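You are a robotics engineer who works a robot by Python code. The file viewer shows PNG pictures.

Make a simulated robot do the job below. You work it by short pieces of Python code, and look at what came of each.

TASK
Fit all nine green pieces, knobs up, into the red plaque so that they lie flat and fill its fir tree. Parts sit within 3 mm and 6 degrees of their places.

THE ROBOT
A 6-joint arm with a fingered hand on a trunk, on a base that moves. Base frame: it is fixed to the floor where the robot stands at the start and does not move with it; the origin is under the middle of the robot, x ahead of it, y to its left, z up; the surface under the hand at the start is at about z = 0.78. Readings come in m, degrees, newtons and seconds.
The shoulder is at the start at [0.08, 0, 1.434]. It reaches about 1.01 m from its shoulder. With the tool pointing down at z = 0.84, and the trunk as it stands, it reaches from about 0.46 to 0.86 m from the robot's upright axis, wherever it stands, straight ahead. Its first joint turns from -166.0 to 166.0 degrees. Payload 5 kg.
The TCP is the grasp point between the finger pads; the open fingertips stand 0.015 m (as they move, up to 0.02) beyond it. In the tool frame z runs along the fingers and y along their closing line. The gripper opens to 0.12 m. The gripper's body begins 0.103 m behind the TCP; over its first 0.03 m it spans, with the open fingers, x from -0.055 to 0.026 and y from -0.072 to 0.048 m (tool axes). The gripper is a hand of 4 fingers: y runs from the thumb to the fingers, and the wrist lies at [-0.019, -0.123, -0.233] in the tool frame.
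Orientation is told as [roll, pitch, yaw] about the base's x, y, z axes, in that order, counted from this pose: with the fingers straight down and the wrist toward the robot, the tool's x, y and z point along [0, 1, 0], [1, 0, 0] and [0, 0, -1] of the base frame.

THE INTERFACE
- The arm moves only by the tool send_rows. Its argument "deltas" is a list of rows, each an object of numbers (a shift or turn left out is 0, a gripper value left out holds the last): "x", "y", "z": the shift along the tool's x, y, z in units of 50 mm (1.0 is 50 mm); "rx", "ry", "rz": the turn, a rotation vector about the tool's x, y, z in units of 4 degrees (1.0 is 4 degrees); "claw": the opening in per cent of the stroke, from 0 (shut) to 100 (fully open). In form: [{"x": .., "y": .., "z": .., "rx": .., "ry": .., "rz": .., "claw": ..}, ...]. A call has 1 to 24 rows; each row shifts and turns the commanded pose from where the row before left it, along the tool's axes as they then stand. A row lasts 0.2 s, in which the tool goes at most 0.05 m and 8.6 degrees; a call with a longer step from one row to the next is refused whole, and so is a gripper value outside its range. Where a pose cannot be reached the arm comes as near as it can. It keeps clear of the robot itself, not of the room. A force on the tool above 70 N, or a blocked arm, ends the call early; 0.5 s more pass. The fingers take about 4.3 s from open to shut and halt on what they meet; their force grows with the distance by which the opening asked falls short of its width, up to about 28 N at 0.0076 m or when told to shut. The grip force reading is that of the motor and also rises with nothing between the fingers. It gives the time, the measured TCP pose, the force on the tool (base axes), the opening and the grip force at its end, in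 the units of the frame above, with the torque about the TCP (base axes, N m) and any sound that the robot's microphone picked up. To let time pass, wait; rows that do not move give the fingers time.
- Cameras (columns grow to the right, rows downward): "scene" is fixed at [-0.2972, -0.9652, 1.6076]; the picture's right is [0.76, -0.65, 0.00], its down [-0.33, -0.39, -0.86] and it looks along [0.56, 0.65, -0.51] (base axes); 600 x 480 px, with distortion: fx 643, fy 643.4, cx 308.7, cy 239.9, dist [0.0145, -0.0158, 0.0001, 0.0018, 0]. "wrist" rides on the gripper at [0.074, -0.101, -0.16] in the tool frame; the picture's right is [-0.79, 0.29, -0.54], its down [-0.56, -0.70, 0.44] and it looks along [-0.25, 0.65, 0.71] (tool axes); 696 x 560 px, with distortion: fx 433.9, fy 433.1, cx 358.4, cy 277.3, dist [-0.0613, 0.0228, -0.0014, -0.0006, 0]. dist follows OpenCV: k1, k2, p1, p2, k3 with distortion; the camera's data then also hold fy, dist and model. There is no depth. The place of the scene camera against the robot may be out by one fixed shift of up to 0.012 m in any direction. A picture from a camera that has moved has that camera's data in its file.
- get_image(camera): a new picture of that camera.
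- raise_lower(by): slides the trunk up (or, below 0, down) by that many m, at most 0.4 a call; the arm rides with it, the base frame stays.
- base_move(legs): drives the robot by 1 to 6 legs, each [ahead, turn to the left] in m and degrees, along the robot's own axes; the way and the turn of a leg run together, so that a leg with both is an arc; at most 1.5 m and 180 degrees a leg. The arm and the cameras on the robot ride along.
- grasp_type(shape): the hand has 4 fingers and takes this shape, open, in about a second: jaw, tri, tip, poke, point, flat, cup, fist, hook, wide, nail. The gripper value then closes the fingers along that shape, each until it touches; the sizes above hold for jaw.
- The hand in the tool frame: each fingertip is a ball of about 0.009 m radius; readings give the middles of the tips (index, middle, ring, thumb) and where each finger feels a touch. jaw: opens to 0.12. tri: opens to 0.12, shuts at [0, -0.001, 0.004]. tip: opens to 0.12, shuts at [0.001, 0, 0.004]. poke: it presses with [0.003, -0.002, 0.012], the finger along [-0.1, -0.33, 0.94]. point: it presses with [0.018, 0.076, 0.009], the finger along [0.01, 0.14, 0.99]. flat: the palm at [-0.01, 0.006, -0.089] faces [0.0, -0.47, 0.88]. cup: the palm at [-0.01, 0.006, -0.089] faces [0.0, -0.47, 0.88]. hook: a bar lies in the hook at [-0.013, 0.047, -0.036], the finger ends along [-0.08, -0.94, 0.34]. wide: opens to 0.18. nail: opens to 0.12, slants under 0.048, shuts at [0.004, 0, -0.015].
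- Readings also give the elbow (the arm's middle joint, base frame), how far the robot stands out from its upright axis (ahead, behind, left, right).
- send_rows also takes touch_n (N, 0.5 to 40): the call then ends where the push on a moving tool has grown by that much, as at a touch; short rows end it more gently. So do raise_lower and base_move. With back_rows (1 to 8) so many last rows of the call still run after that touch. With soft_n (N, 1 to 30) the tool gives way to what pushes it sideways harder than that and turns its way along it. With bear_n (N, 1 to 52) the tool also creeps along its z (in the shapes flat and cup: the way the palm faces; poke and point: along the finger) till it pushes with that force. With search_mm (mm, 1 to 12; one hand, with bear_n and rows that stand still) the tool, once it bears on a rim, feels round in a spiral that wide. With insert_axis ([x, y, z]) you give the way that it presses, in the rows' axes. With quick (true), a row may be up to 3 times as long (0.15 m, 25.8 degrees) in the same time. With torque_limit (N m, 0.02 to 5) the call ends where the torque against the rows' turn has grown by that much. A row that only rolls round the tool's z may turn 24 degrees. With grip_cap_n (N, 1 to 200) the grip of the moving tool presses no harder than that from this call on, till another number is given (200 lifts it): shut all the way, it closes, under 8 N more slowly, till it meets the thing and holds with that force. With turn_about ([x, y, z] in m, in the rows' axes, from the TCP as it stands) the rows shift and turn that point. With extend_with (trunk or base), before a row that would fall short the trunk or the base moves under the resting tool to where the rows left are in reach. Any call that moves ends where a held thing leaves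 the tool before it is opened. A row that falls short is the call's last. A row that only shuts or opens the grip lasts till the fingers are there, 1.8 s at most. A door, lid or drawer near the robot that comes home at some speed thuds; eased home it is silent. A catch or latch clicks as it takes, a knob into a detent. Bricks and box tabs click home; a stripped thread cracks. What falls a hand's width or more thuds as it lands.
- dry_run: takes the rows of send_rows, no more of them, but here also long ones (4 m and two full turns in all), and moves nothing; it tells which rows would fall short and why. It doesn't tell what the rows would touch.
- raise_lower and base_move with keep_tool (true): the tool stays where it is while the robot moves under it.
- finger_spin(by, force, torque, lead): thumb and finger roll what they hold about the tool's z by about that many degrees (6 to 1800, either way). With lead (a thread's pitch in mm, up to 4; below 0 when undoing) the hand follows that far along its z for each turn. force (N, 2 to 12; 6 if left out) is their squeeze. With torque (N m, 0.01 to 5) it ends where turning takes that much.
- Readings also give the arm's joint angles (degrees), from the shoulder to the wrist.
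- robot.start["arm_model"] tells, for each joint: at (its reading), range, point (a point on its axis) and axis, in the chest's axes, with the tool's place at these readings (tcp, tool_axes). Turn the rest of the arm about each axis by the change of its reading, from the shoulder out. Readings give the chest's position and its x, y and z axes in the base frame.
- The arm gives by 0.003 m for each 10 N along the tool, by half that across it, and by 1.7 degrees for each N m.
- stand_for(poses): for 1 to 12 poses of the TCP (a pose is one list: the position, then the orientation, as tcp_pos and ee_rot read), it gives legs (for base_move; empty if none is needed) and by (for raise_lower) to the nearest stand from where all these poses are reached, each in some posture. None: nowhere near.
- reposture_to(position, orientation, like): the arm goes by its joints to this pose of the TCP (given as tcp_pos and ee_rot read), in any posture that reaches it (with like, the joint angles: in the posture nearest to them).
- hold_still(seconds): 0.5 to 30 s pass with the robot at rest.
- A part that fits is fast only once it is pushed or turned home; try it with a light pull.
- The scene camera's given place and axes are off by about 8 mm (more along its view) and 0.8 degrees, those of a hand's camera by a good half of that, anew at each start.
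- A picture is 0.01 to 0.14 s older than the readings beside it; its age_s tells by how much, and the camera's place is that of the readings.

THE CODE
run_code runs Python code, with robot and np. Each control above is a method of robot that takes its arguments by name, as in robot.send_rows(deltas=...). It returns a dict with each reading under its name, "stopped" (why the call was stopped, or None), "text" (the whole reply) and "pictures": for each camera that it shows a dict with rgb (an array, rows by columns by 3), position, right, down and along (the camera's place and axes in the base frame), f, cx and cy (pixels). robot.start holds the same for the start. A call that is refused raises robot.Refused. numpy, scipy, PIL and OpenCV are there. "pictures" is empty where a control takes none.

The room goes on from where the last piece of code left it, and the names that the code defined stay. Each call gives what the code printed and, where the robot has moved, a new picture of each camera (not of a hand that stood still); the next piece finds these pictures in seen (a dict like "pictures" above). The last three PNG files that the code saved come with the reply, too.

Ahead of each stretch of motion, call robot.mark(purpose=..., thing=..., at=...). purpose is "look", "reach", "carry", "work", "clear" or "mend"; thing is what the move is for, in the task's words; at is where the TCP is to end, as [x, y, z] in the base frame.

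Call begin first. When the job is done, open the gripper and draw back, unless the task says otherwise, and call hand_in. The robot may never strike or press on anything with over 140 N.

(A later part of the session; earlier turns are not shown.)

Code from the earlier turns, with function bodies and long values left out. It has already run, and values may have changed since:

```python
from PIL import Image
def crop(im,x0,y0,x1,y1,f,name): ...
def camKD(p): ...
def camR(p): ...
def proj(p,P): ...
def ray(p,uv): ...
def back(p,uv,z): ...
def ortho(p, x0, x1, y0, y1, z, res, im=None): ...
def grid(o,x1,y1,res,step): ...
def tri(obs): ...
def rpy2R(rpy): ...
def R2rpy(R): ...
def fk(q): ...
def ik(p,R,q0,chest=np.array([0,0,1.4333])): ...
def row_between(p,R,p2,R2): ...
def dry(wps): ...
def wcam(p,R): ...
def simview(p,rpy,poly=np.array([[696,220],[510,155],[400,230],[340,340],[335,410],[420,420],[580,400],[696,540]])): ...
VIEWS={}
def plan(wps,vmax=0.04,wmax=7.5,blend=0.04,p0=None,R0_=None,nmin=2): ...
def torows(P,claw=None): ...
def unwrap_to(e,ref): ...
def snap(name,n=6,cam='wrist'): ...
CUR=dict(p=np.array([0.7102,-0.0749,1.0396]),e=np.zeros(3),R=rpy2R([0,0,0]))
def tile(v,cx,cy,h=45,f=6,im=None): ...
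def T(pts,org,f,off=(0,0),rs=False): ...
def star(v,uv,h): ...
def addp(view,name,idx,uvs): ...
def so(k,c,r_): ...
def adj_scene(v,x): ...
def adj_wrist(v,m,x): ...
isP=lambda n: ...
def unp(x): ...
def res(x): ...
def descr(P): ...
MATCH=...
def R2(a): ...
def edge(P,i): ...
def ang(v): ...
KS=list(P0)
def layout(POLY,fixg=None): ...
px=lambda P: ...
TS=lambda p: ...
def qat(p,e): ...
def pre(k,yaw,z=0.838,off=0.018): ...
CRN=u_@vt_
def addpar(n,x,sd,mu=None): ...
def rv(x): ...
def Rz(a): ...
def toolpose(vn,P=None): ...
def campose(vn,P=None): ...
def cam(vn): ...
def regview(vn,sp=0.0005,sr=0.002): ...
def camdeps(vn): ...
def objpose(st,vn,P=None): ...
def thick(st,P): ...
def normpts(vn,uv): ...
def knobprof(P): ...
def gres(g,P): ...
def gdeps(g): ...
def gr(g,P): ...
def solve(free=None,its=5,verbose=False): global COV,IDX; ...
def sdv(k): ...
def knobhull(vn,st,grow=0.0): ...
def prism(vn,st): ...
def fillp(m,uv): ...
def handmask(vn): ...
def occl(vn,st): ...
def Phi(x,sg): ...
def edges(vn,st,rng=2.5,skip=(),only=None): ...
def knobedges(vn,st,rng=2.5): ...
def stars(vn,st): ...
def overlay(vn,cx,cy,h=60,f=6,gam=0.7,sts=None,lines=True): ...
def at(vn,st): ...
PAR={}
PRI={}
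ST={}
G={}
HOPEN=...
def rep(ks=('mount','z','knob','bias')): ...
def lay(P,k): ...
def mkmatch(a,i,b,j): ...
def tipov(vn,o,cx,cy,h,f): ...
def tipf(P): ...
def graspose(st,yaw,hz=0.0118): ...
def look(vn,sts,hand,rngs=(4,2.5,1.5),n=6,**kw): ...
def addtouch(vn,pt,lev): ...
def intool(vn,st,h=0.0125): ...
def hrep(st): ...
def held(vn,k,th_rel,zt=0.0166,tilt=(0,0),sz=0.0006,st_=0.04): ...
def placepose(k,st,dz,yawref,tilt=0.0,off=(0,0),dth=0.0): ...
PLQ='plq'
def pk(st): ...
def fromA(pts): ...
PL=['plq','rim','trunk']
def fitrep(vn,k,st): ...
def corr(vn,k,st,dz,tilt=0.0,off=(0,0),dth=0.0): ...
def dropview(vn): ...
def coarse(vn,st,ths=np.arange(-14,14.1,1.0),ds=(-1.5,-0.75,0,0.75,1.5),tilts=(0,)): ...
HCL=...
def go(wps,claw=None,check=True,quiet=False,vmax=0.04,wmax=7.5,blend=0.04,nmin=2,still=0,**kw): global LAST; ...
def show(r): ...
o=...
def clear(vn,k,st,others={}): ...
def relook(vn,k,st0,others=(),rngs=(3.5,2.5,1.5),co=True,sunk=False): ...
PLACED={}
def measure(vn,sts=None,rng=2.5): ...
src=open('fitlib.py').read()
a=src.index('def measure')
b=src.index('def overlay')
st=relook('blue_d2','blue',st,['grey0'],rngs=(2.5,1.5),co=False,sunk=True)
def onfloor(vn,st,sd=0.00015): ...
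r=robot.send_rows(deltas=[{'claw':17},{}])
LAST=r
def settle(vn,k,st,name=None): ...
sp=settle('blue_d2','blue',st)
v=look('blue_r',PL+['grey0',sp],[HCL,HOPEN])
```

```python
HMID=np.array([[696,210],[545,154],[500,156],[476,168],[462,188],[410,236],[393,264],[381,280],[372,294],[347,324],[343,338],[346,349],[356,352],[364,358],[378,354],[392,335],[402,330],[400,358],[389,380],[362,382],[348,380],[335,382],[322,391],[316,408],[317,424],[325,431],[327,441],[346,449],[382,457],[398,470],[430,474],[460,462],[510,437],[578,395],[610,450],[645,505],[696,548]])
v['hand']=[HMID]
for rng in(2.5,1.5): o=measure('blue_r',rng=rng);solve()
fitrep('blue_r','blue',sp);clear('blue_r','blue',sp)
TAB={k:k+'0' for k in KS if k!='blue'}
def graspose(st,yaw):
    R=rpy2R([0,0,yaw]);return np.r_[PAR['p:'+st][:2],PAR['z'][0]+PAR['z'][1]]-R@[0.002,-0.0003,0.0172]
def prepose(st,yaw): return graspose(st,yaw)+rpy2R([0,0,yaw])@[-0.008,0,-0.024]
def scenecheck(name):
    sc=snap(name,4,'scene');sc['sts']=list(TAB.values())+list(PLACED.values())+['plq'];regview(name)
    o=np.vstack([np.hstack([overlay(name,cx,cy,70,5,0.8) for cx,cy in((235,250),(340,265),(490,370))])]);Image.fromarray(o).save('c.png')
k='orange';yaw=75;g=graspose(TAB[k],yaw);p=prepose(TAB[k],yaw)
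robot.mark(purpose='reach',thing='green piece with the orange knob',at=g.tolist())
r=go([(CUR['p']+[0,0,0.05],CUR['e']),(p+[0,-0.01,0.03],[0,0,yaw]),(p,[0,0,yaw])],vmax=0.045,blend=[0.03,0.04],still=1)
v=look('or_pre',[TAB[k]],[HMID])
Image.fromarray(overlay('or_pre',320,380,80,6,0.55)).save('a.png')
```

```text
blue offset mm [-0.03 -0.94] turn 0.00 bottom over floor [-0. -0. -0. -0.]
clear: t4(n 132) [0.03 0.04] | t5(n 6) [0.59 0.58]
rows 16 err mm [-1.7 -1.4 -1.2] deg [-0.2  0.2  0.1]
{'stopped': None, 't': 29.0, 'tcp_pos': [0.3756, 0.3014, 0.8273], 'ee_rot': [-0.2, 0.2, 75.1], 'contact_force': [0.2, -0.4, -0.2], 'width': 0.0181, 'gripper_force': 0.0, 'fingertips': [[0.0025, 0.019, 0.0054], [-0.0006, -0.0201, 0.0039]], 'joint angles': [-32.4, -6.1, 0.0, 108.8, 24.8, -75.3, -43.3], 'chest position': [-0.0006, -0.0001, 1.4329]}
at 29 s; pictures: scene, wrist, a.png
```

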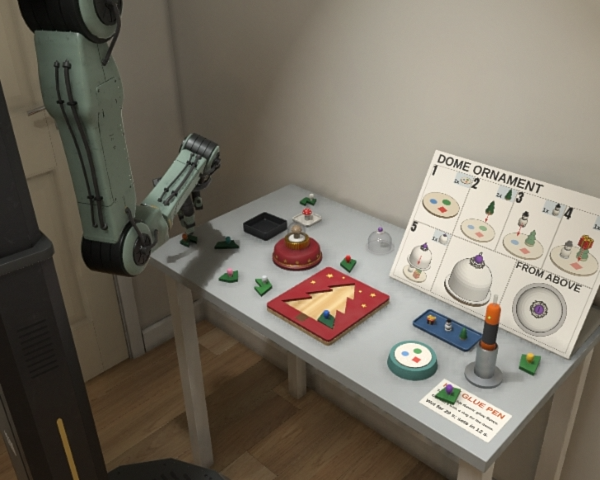

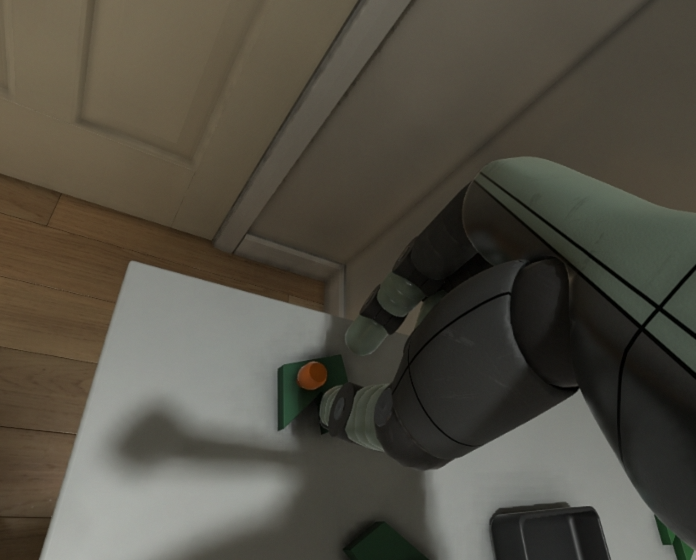

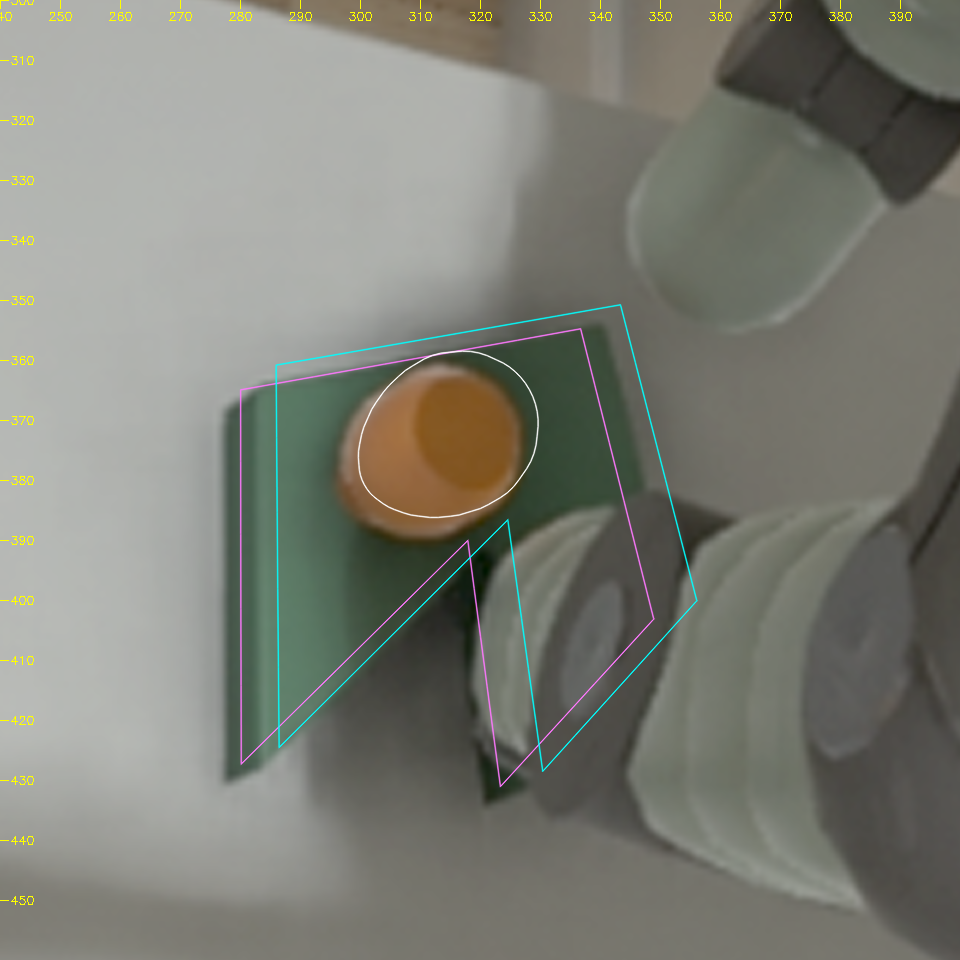

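```python
def regview(vn,sp=0.0006,sr=0.0018):
    v=VIEWS[vn];v['Y']=v['rgb'].astype(float)@[0.299,0.587,0.114]
    if vn[0]!='S':
        v['R0']=camR(v).T@CRN; v['p0']=v['tcp'].copy()
        addpar('v:'+vn,np.r_[(v['cmd'][:3]-v['tcp'])*0.45,0,0,0],[sp]*3+[sr]*3)
src=open('fitlib.py').read();a=src.index('def regview');b=src.index('def camdeps');open('fitlib.py','w').write(src[:a]+src[b:])
for vn,v in VIEWS.items():
    if 'v:'+vn in PAR and vn!='blue_g2': PRI['v:'+vn]=(np.r_[(v['cmd'][:3]-v['tcp'])*0.45,0,0,0],np.array([0.0006]*3+[0.0018]*3))
PAR['v:or_pre'][:3]=VIEWS['or_pre']['cmd'][:3]-VIEWS['or_pre']['tcp']
VIEWS['or_pre']['sts']+=['teal0']
for rng in(4,2.5,1.5): o=measure('or_pre',rng=rng);solve(verbose=['or_pre'] if rng==1.5 else False)
print(o);rep(('mount','z','gap','v:or_pre'))
def trk(vn):
    pt,Rt=toolpose(vn);v=VIEWS[vn];print(vn,'fit-cmd',((pt-v['cmd'][:3])*1e3).round(1),'fit-read',((pt-v['tcp'])*1e3).round(1),'rot-cmd',(unwrap_to(R2rpy(Rt),v['cmd'][3:])-v['cmd'][3:]).round(2))
for vn in VIEWS:
    if 'v:'+vn in PAR: trk(vn)
Image.fromarray(overlay('or_pre',320,380,80,6,0.55)).save('a.png');scenecheck('S_1')
```

```text
('e', 'or_pre', 'orange0') 30 med 0.14 max 0.59
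('k', 'or_pre', 'orange0') 39 med 0.13 max 1.43
('e', 'or_pre', 'teal0') 19 med 0.21 max 1.47
{'orange0': (30, 39), 'teal0': (19, 0)}
mount [ 0.95 -1.06 -2.87  2.58 -0.61  0.58] +- [0.32 0.32 0.31 0.82 0.79 0.87]
z [779.74   7.59   9.86  15.7 ] +- [0.29 0.05 0.1  0.1 ]
gap [0.97 0.71] +- [0.1  0.07]
v:or_pre [0.96 1.55 0.37 0.1  0.25 1.14] +- [0.32 0.33 0.32 1.62 1.61 1.25]
start fit-cmd [-0.8 -0.5 -0.1] fit-read [-0.5 -0.6  0.1] rot-cmd [-0.04  0.14  0.04]
A fit-cmd [0.2 1.1 0. ] fit-read [ 1.1 -0.   0.2] rot-cmd [ 0.14 -0.2   0.09]
B fit-cmd [ 0.  -0.2  0.4] fit-read [-0.2 -0.2  0.2] rot-cmd [-0.1   0.38  0.15]
blue_pre fit-cmd [0.1 0.1 0.8] fit-read [-0.4  0.1  0.6] rot-cmd [-0.01 -0.08  0.1 ]
blue_g fit-cmd [-0.6  0.3  0.6] fit-read [-0.1 -0.6 -0.2] rot-cmd [0.04 0.01 0.02]
blue_g2 fit-cmd [1.3 0.8 1.6] fit-read [-0.2 -0.3 -0.3] rot-cmd [-0.07 -0.23  0.03]
blue_g3 fit-cmd [ 1.   0.1 -0.5] fit-read [-0.3 -0.3 -0.2] rot-cmd [ 0.01 -0.1   0.  ]
blue_c fit-cmd [ 1.   0.2 -0.6] fit-read [-0.3 -0.2 -0.3] rot-cmd [-0.   -0.05  0.02]
blue_h fit-cmd [-0.4  0.5 -0.1] fit-read [-0.3  1.  -0.3] rot-cmd [0.34 0.05 0.16]
blue_h2 fit-cmd [ 0.   1.2 -0.3] fit-read [-0.  -1.   0.3] rot-cmd [ 0.12  0.29 -0.05]
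blue_h3 fit-cmd [ 0.2  0.3 -0.2] fit-read [ 0.1 -1.8  0.5] rot-cmd [ 0.01  0.27 -0.05]
blue_h4 fit-cmd [ 0.5  0.6 -0.7] fit-read [ 0.4 -0.7 -0.2] rot-cmd [ 0.02  0.21 -0.02]
blue_d fit-cmd [-0.   0.4  0.2] fit-read [-0.3  0.8  0.2] rot-cmd [ 0.03 -0.05  0.17]
blue_d2 fit-cmd [ 0.3  0.3 -0.4] fit-read [-0.2 -0.9  0.5] rot-cmd [ 0.   -0.03  0.17]
blue_r fit-cmd [ 0.3  0.4 -0.5] fit-read [-0.2 -1.   0.7] rot-cmd [ 0.01 -0.05  0.16]
or_pre fit-cmd [-0.8  0.2 -0.8] fit-read [1.  1.6 0.4] rot-cmd [-0.09  0.24  0.2 ]
at 29 s; pictures: a.png
```

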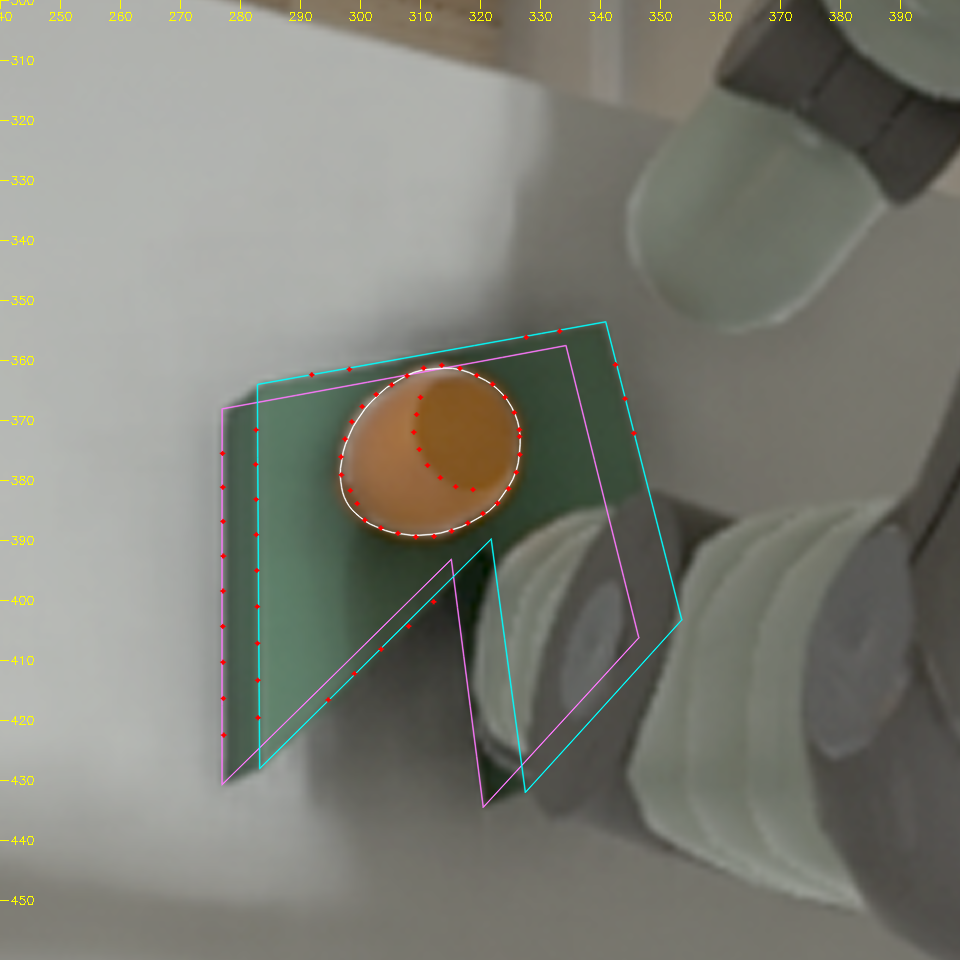

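```python
def grasp(k,yaw,prevn,others=(),force=8,tag=''):
    global LAST
    g=graspose(TAB[k],yaw);pt,_=toolpose(prevn);g=g-0.5*(pt-VIEWS[prevn]['cmd'][:3])
    r=go([(g+[0,0,0.012],[0,0,yaw]),(g,[0,0,yaw])],vmax=0.01,blend=0.006,still=1)
    vn=k+'_g'+tag;v=look(vn,[TAB[k]]+list(others),[HMID])
    for rng in(3.5,2,1.5): o=measure(vn,rng=rng);solve()
    d=intool(vn,TAB[k]);print(o,d);trk(vn)
    t=[overlay(vn,340,380,70,6,0.55)]
    if o[TAB[k]][1]>20 and abs(d[0]-2)<1.1 and abs(d[1]+0.3)<2 and abs(d[2]-4.5)<1.3:
        r=robot.send_rows(deltas=[{'claw':0},{},{}],grip_cap_n=force);LAST=r;show(r)
        vc=k+'_c'+tag;look(vc,list(others),[HCL]);PAR['v:'+vc][:3]=toolpose(vn)[0]-VIEWS[vc]['p0']
        st=held(vc,k,PAR['p:'+TAB[k]][2]-np.radians(yaw),zt=(d[2]+12.5)*1e-3,st_=0.02);coarse(vc,st)
        for rng in(3,2,1.5): o=measure(vc,rng=rng);solve()
        print(o);hrep(st);print('turned by',np.degrees(PAR['p:'+st][5]-PAR['p:'+TAB[k]][2])+yaw);t.append(overlay(vc,340,380,70,6,0.55))
    else: st=None;print('NOT CLOSED')
    Image.fromarray(np.hstack(t)).save('a.png');return st
st=grasp('orange',75,'or_pre',['teal0'])
```

```text
rows 6 err mm [1.8 1.1 0.2] deg [-0.2  0.1  0.1]
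{'stopped': None, 't': 30.3, 'tcp_pos': [0.3715, 0.3055, 0.8051], 'ee_rot': [-0.2, 0.1, 75.1], 'contact_force': [0.2, 0.8, -0.3], 'width': 0.0181, 'gripper_force': 0.0, 'fingertips': [[0.0025, 0.019, 0.0054], [-0.0006, -0.0201, 0.0039]], 'joint angles': [-33.4, -6.8, 0.0, 105.6, 24.8, -71.2, -44.0], 'chest position': [-0.0006, -0.0, 1.4329]}
{'orange0': (21, 27), 'teal0': (12, 0)} [ 2.3  -1.39  6.  ]
orange_g fit-cmd [0.3 0.9 0.9] fit-read [-1.5 -0.3  0.7] rot-cmd [-0.25  0.24  0.36]
NOT CLOSED
at 30 s; pictures: scene, wrist, a.png
```

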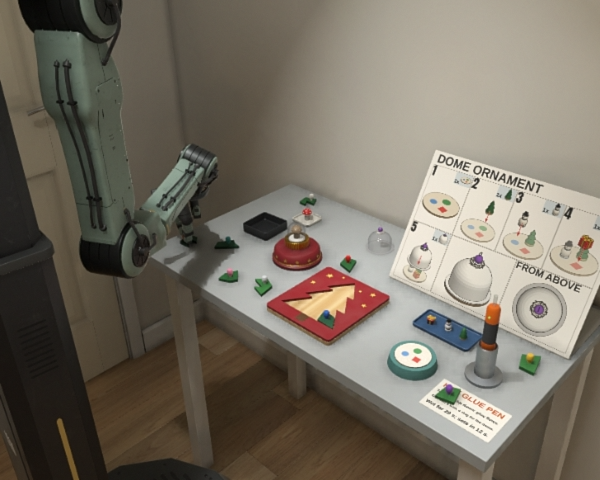

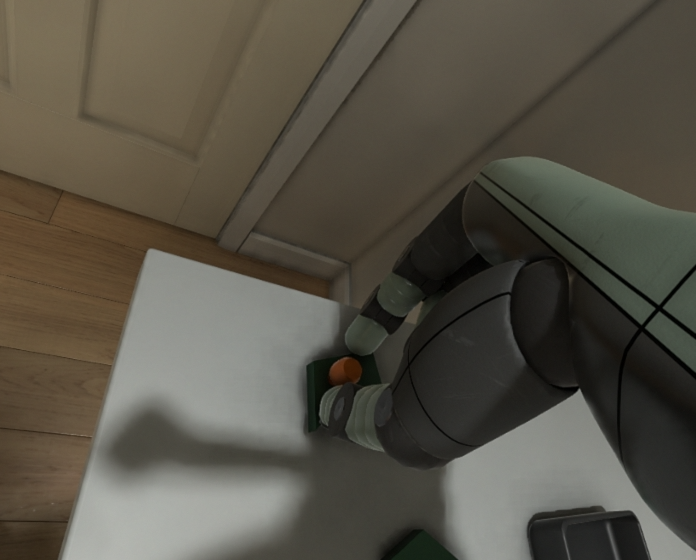

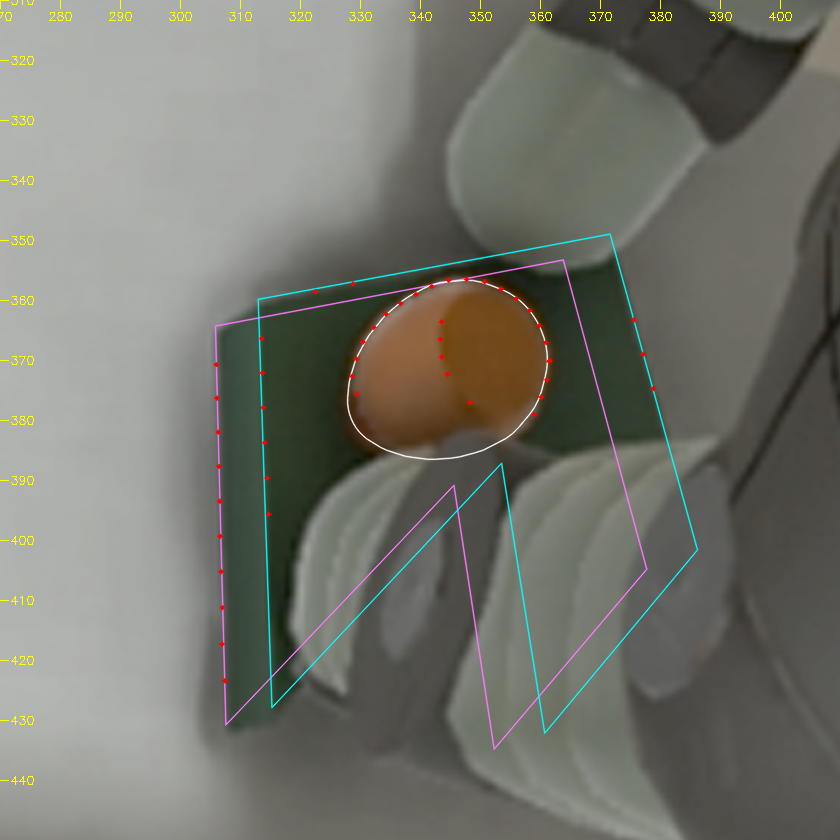

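```python
def closeon(k,yaw,vn,others=(),force=8,tag=''):
    global LAST
    d=intool(vn,TAB[k])-[1.8,-0.3,4.3];d=np.where(abs(d)>[0.7,1.3,0.7],d*0.8,0)
    rows=[{'claw':0},{},{}]
    if d.any():
        rows=[dict(x=d[0]/50,y=d[1]/50,z=d[2]/50)]+rows;CUR['p']=CUR['p']+rpy2R(CUR['e'])@d*1e-3
    r=robot.send_rows(deltas=rows,grip_cap_n=force);LAST=r;print(d);show(r)
    vc=k+'_c'+tag;look(vc,list(others),[HCL]);PAR['v:'+vc][:3]=toolpose(vn)[0]+rpy2R(CUR['e'])@d*1e-3-VIEWS[vc]['p0']
    st=held(vc,k,PAR['p:'+TAB[k]][2]-np.radians(yaw),zt=(intool(vc,TAB[k])[2]+12.5)*1e-3,st_=0.02);coarse(vc,st)
    for rng in(3,2,1.5): o=measure(vc,rng=rng);solve()
    print(o);hrep(st);print('turned by',np.degrees(PAR['p:'+st][5]-PAR['p:'+TAB[k]][2])+yaw)
    Image.fromarray(np.hstack([overlay(vn,340,380,70,6,0.55),overlay(vc,340,380,70,6,0.55)])).save('a.png');return st
def grasp(k,yaw,prevn,others=(),force=8,tag=''):
    g=graspose(TAB[k],yaw)-[0,0,0.0002];pt,_=toolpose(prevn);g=g-0.3*(pt-VIEWS[prevn]['cmd'][:3])
    r=go([(g+[0,0,0.012],[0,0,yaw]),(g,[0,0,yaw])],vmax=0.01,blend=0.006,still=1)
    vn=k+'_g'+tag;v=look(vn,[TAB[k]]+list(others),[HMID])
    for rng in(3.5,2,1.5): o=measure(vn,rng=rng);solve()
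    d=intool(vn,TAB[k]);print(o,d);trk(vn)
    if o[TAB[k]][1]>15 and o[TAB[k]][0]>10 and abs(d[0]-2)<2.5 and abs(d[1]+0.3)<3 and abs(d[2]-4.5)<2.5: return closeon(k,yaw,vn,others,force,tag)
    print('NOT CLOSED');Image.fromarray(overlay(vn,340,380,70,6,0.55)).save('a.png')
st=closeon('orange',75,'orange_g',['teal0'])
```

```text
[0.   0.   1.36]
{'stopped': None, 't': 32.2, 'tcp_pos': [0.37, 0.3053, 0.8045], 'ee_rot': [-0.2, 0.1, 75.1], 'contact_force': [-0.3, -1.3, -0.1], 'mean force': [-0.15, 0.13, 0.04], 'width': 0.0095, 'gripper_force': 7.5, 'fingertips': [[0.0026, 0.0119, 0.0052], [0.0002, -0.0143, 0.0028]], 'touch': [[0.0031, 0.0058, 0.0045], None, None, [0.0032, -0.0074, 0.0034]], 'joint angles': [-33.3, -7.0, 0.0, 105.6, 24.9, -71.0, -44.2], 'chest position': [-0.0007, -0.0, 1.4329]}
{'teal0': (16, 0), 'orangeH_orange_c': (16, 18)}
orangeH_orange_c [  0.27   2.7  -16.72  -0.34   0.04 -63.16] +- [0.41 0.35 0.43 0.5  0.65 0.55]
turned by 0.584941255223768
at 32 s; pictures: scene, wrist, a.png
```

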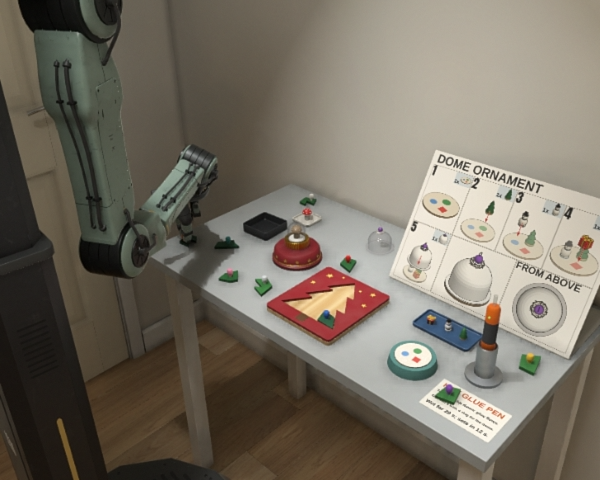

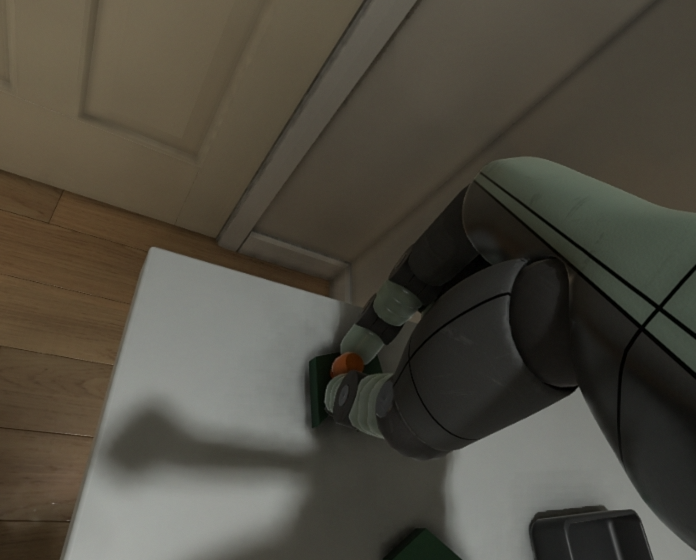

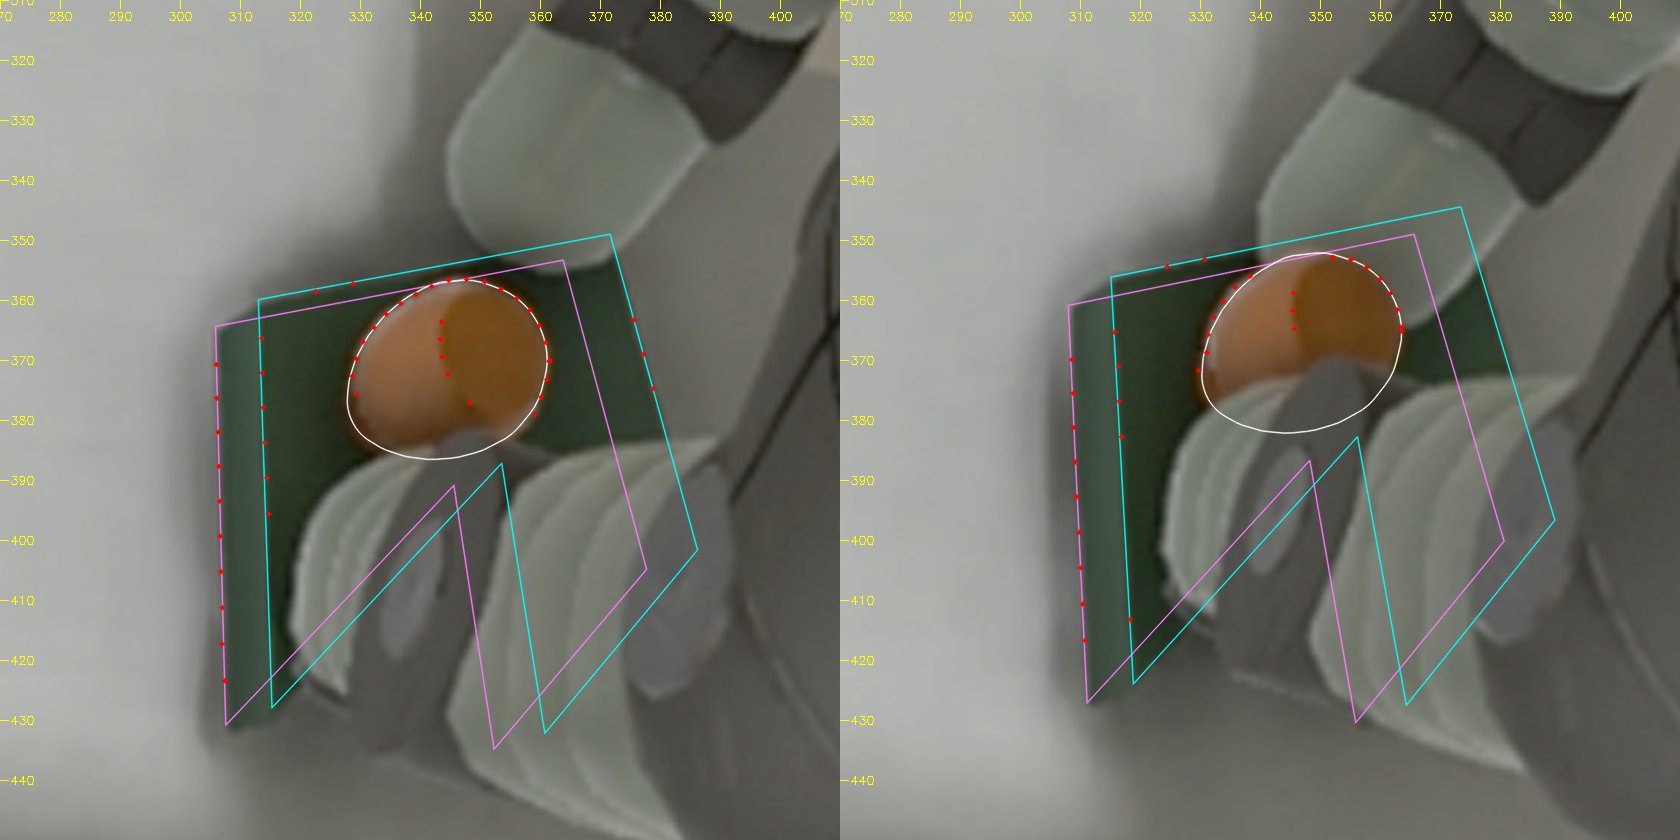

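```python
NM=lambda k:'green piece with the %s knob'%k
def carry(k,st,yawref,via=(),off=(0,0),others=(),lift=0.05,vmax=0.04,**kw):
    p,e=placepose(k,st,0.0105,yawref,off=off);print(p,e)
    robot.mark(purpose='carry',thing=NM(k),at=(p-[0,0,0.0105]).tolist())
    w=[(CUR['p']+[0,0,lift],CUR['e'])]+list(via)+[(p+[0,0,0.034],e),(p,e)]
    r=go(w,vmax=vmax,blend=[0.03]+[0.06]*len(via)+[0.025],still=1,**kw);TAB.pop(k,None)
    vn=k+'_h';st=relook(vn,k,st,list(others)+list(PLACED.values()));trk(vn)
    Image.fromarray(np.hstack([overlay(vn,335,385,75,6,0.6),overlay(vn,335,385,75,6,0.6,lines=False)])).save('a.png');return st
st=carry('orange',st,63,off=(0.0003,0.0006),others=['grey0'])
```

```text
[ 0.4386382  -0.16335986  0.82444994] [ 0.          0.         63.15115151]
rows 17 err mm [ 1.  -0.1 -0.7] deg [0.1  0.   0.25]
{'stopped': None, 't': 35.8, 'tcp_pos': [0.4396, -0.1635, 0.8237], 'ee_rot': [0.1, 0.0, 63.4], 'contact_force': [0.7, 0.2, 0.1], 'width': 0.0096, 'gripper_force': 7.2, 'fingertips': [[0.0026, 0.0119, 0.0052], [0.0002, -0.0143, 0.0028]], 'touch': [[0.003, 0.0078, 0.0055], None, None, [0.0025, -0.0077, 0.0057]], 'joint angles': [41.2, 6.6, 0.0, 93.7, 37.5, -107.1, -95.4], 'chest position': [-0.0006, -0.0003, 1.4329]}
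{'plq': (90, 1), 'rim': 45, 'trunk': 19, 'grey0': (28, 26), 'blueP': (32, 22), 'orangeH_orange_h': (13, 19)}
orangeH_orange_h [  0.22   2.9  -17.28   1.5    1.9  -65.45] +- [0.4  0.34 0.42 0.62 0.81 0.74]
v:orange_h [-1.16  0.79 -0.51  1.71 -0.64  0.36] +- [0.2  0.2  0.19 0.77 0.81 0.59]
orange offset mm [-0.82  0.8 ] turn -1.94 bottom over floor [7.3 7.5 8.5 8.2 9.5 8.9]
clear: t2(n 132) [1.43 2.23] | t3(n 6) [-0.67  0.08] | t4(n 132) [1.74 2.81] | blue0(n -2) [0.12 0.1 ]
orange_h fit-cmd [-0.2  0.6 -1.3] fit-read [-1.2  0.8 -0.5] rot-cmd [ 0.18 -0.01  0.35]
at 36 s; pictures: scene, wrist, a.png
```

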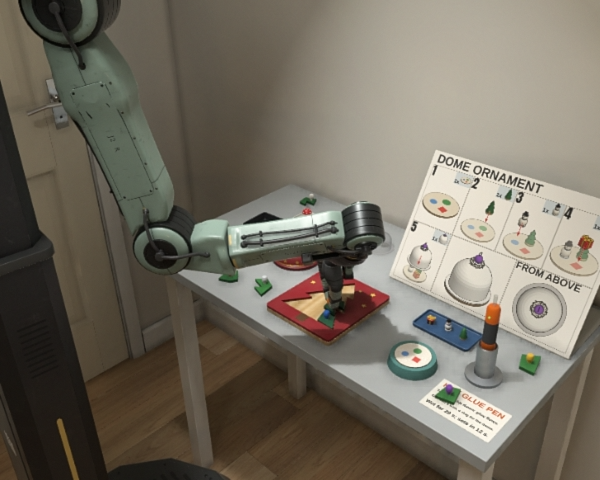

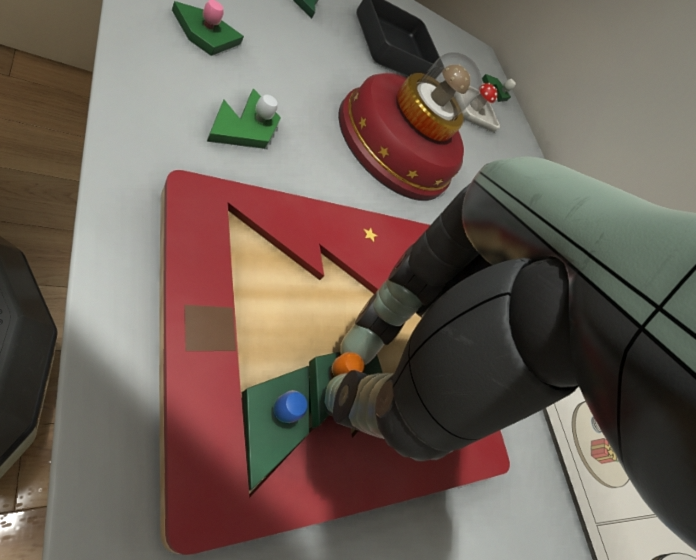

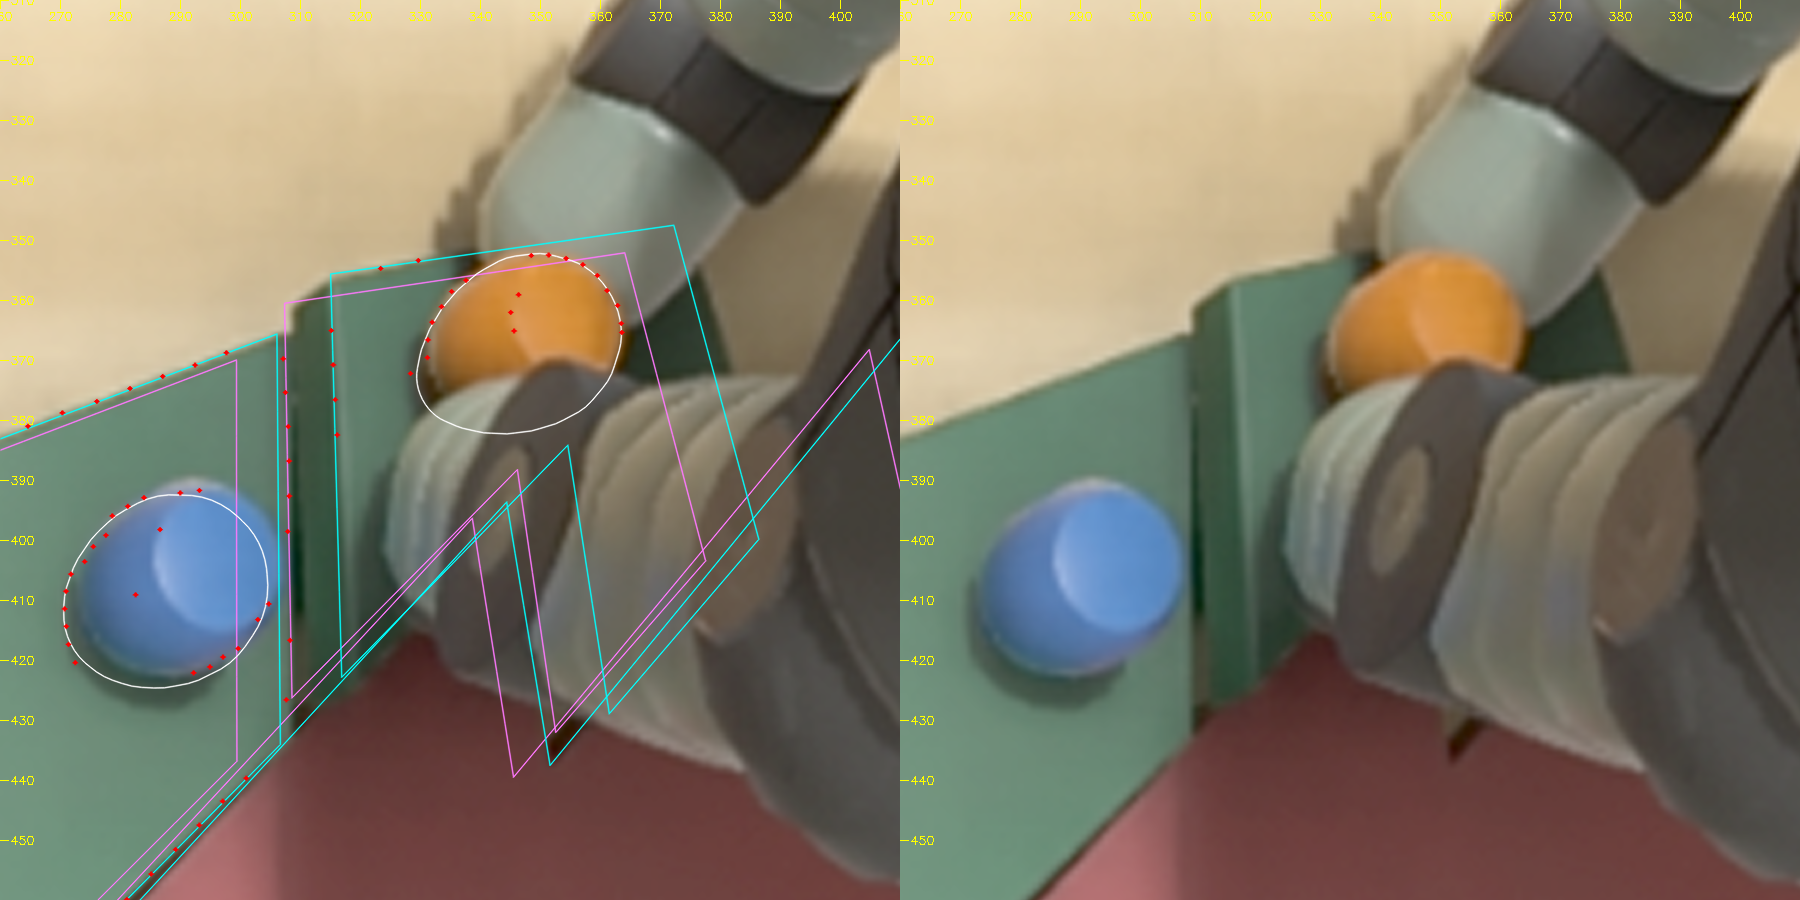

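```python
def fresh(vn,k,mode='in'):
    old=PLACED[k];name=k+'P_'+vn;x=PAR['p:'+old]
    if mode=='in': addpar('p:'+name,x,[0.002,0.002,0.05])
    else: addpar('p:'+name,[x[0],x[1],PAR['z'][:3].sum(),0,0,x[2]],[0.003,0.003,0.003,0.1,0.1,0.1])
    ST[name]=(k,mode);v=VIEWS[vn];v['sts']=[x for x in v['sts'] if ST[x][0]!=k]+[name]
    for t_ in 'ek': G.pop((t_,vn,old),None)
    if mode=='in': PLACED[k]=name
    return name
vn='orange_h';sb=fresh(vn,'blue','free');PAR['p:'+st][:]=PAR['p:orangeH_orange_c'];VIEWS[vn]['sunk']=True
for rng in(4,3,2,1.5,1.5): o=measure(vn,[sb],rng=rng);o2=measure(vn,[st]+PL,rng=min(rng,2));solve(verbose=[vn] if rng==1.5 else False)
print(o,o2);hrep(sb);hrep(st);fitrep(vn,'blue',sb);fitrep(vn,'orange',st);rep();trk(vn)
Image.fromarray(np.hstack([overlay(vn,310,420,90,6,0.6),overlay('S_1',327,319,18,30,0.7,sts=[sb,'plq'])])).save('a.png')
```

```text
('grip', 'orange_h') 2 med 0.21 max 0.29
('e', 'orange_h', 'grey0') 28 med 0.04 max 0.18
('k', 'orange_h', 'grey0') 26 med 0.20 max 1.34
('e', 'orange_h', 'blueP_orange_h') 36 med 0.06 max 0.77
('k', 'orange_h', 'blueP_orange_h') 37 med 0.17 max 1.08
('e', 'orange_h', 'orangeH_orange_h') 6 med 0.05 max 0.08
('k', 'orange_h', 'orangeH_orange_h') 18 med 0.33 max 1.04
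('e', 'orange_h', 'plq') 90 med 0.05 max 0.31
('s', 'orange_h', 'plq') 2 med 0.07 max 0.10
('e', 'orange_h', 'rim') 47 med 0.03 max 0.26
('e', 'orange_h', 'trunk') 19 med 0.06 max 0.20
('grip', 'orange_h') 2 med 0.20 max 0.27
('e', 'orange_h', 'grey0') 28 med 0.05 max 0.17
('k', 'orange_h', 'grey0') 26 med 0.21 max 1.35
('e', 'orange_h', 'blueP_orange_h') 36 med 0.05 max 0.79
('k', 'orange_h', 'blueP_orange_h') 38 med 0.16 max 1.05
('e', 'orange_h', 'orangeH_orange_h') 6 med 0.06 max 0.09
('k', 'orange_h', 'orangeH_orange_h') 18 med 0.25 max 0.97
('e', 'orange_h', 'plq') 90 med 0.04 max 0.28
('s', 'orange_h', 'plq') 2 med 0.07 max 0.11
('e', 'orange_h', 'rim') 44 med 0.05 max 0.24
('e', 'orange_h', 'trunk') 19 med 0.06 max 0.19
{'blueP_orange_h': (36, 38)} {'orangeH_orange_h': (6, 18), 'plq': (90, 1), 'rim': 44, 'trunk': 19}
blueP_orange_h [ 410.41 -178.36  796.4    -0.11    0.34   -2.38] +- [0.37 0.34 0.49 0.36 0.58 0.19]
orangeH_orange_h [  0.37   2.78 -17.17   0.27   0.93 -63.26] +- [0.41 0.36 0.42 0.83 0.9  1.55]
blue offset mm [1.06 0.77] turn -2.38 bottom over floor [-1.  -0.9 -0.7 -0.8]
orange offset mm [-0.26  1.36] turn 0.22 bottom over floor [8.3 8.5 8.9 8.7 9.2 8.9]
mount [ 1.14 -0.94 -2.8   3.15 -0.68  1.02] +- [0.31 0.31 0.29 0.76 0.74 0.78]
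z [779.72   7.65   9.9   15.77] +- [0.28 0.05 0.09 0.1 ]
knob [17.4   5.    6.74 12.04  3.27  0.31] +- [0.1  0.02 0.02 0.2  0.18 0.21]
bias [ -97.83 -133.72] +- [19.42 31.67]
orange_h fit-cmd [-0.3  0.7 -1.2] fit-read [-1.2  0.8 -0.4] rot-cmd [0.17 0.01 0.32]
at 36 s; pictures: none, as the robot has not moved
```

View /workdir/runs/start0/a.png

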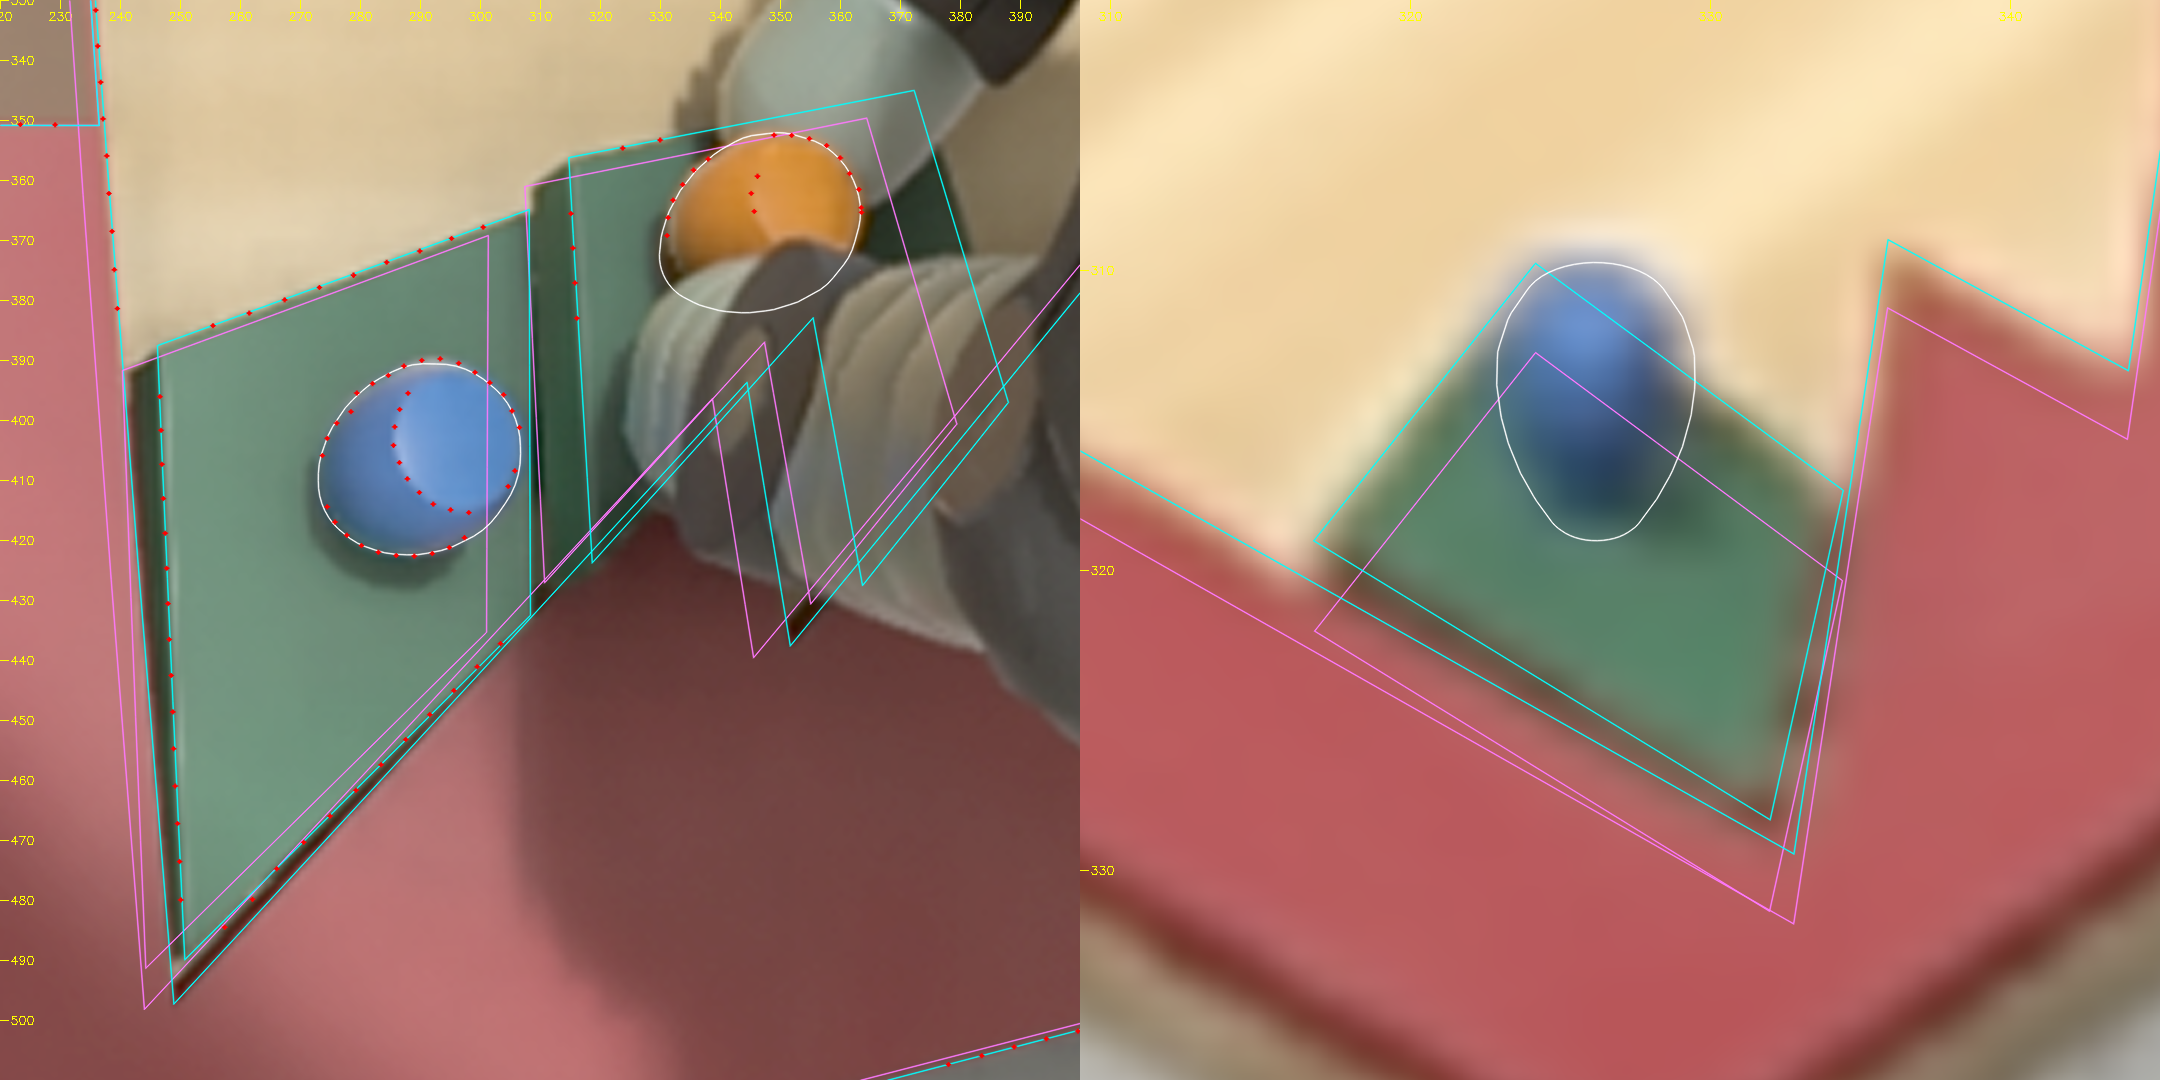

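```python
HCL=np.array([[696,210],[545,154],[500,156],[476,168],[462,188],[408,240],[391,266],[384,281],[375,291],[371,299],[362,307],[353,322],[349,329],[340,341],[339,350],[340,354],[346,349],[353,349],[361,352],[367,361],[374,355],[382,345],[389,346],[398,332],[402,330],[401,358],[390,369],[372,370],[362,370],[358,368],[351,367],[344,371],[333,374],[324,384],[320,396],[320,407],[329,414],[332,423],[344,428],[351,428],[360,434],[382,440],[396,455],[420,464],[450,457],[490,440],[578,392],[610,450],[645,505],[696,548]])
src=open('fitlib.py').read()
src=src.replace(" or ys.max()>=Y.shape[0] or m[ys,xs].any(): continue\n"," or ys.max()>=Y.shape[0]: continue\n                mk=m[ys,xs]>0\n                if mk[(s_>-2.2)&(s_<ww+2.2)].mean()>0.15: continue\n                xs,ys,s_=xs[~mk],ys[~mk],s_[~mk]\n")
src=src.replace("seg=4 if vn[0]=='S' else 6","seg=4 if vn[0]=='S' or ST[st][1]=='held' else 6").replace("mg=2 if vn[0]=='S' else 4","mg=2 if vn[0]=='S' else 3")
open('fitlib.py','w').write(src);exec(src)
def fresh(vn,k,mode='in',x=None):
    v=VIEWS[vn];name=k+'P_'+vn+('f' if mode=='free' else '');x=PAR['p:'+PLACED[k]] if x is None else x
    if mode=='in': addpar('p:'+name,x,[0.002,0.002,0.05])
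    else: addpar('p:'+name,[x[0],x[1],PAR['z'][:3].sum(),0,0,x[2]],[0.003,0.003,0.003,0.1,0.1,0.1])
    ST[name]=(k,mode)
    for old in [x for x in v['sts'] if ST[x][0]==k]:
        v['sts'].remove(old)
        for t_ in 'ek': G.pop((t_,vn,old),None)
    v['sts'].append(name)
    if mode=='in': PLACED[k]=name
    return name
xb=PAR['p:'+sb][[0,1,5]]-[0.0005,0.0002,0]
sb=fresh(vn,'blue',x=xb);VIEWS[vn]['hand']=[HCL];VIEWS['orange_c']['hand']=[HCL]
for rng in(2.5,2,1.5): o=measure(vn,rng=rng);measure('orange_c',rng=rng);solve()
print(o);hrep('orangeH_orange_c');hrep(st);fitrep(vn,'blue',sb);clear(vn,'blue',sb);fitrep(vn,'orange',st);clear(vn,'orange',st,PLACED)
Image.fromarray(np.hstack([overlay(vn,345,390,54,8,0.6),overlay('S_1',327,319,18,24,0.7,sts=['blueP','plq'])])).save('b.png')
```

```text
{'plq': (94, 1), 'rim': 47, 'trunk': 20, 'grey0': (29, 26), 'orangeH_orange_h': (17, 19), 'blueP_orange_h': (39, 37)}
orangeH_orange_c [  0.06   2.84 -16.38  -0.42  -0.54 -62.81] +- [0.38 0.33 0.36 0.38 0.49 0.41]
orangeH_orange_h [  0.25   2.86 -16.73  -1.    -0.47 -62.01] +- [0.4  0.35 0.41 0.51 0.6  0.61]
blue offset mm [0.81 0.69] turn -2.42 bottom over floor [0. 0. 0. 0.]
clear: t4(n 132) [0.47 1.94] | t5(n 6) [0.33 2.18]
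orange offset mm [-0.1   1.47] turn 1.46 bottom over floor [10.  10.1  9.8  9.8  9.4  9.4]
clear: t2(n 132) [2.22 1.64] | t3(n 5) [1.27 0.71] | t4(n 132) [1.91 1.2 ] | blue0(n -3) [ 0.82 -1.43]
at 36 s; pictures: b.png
```

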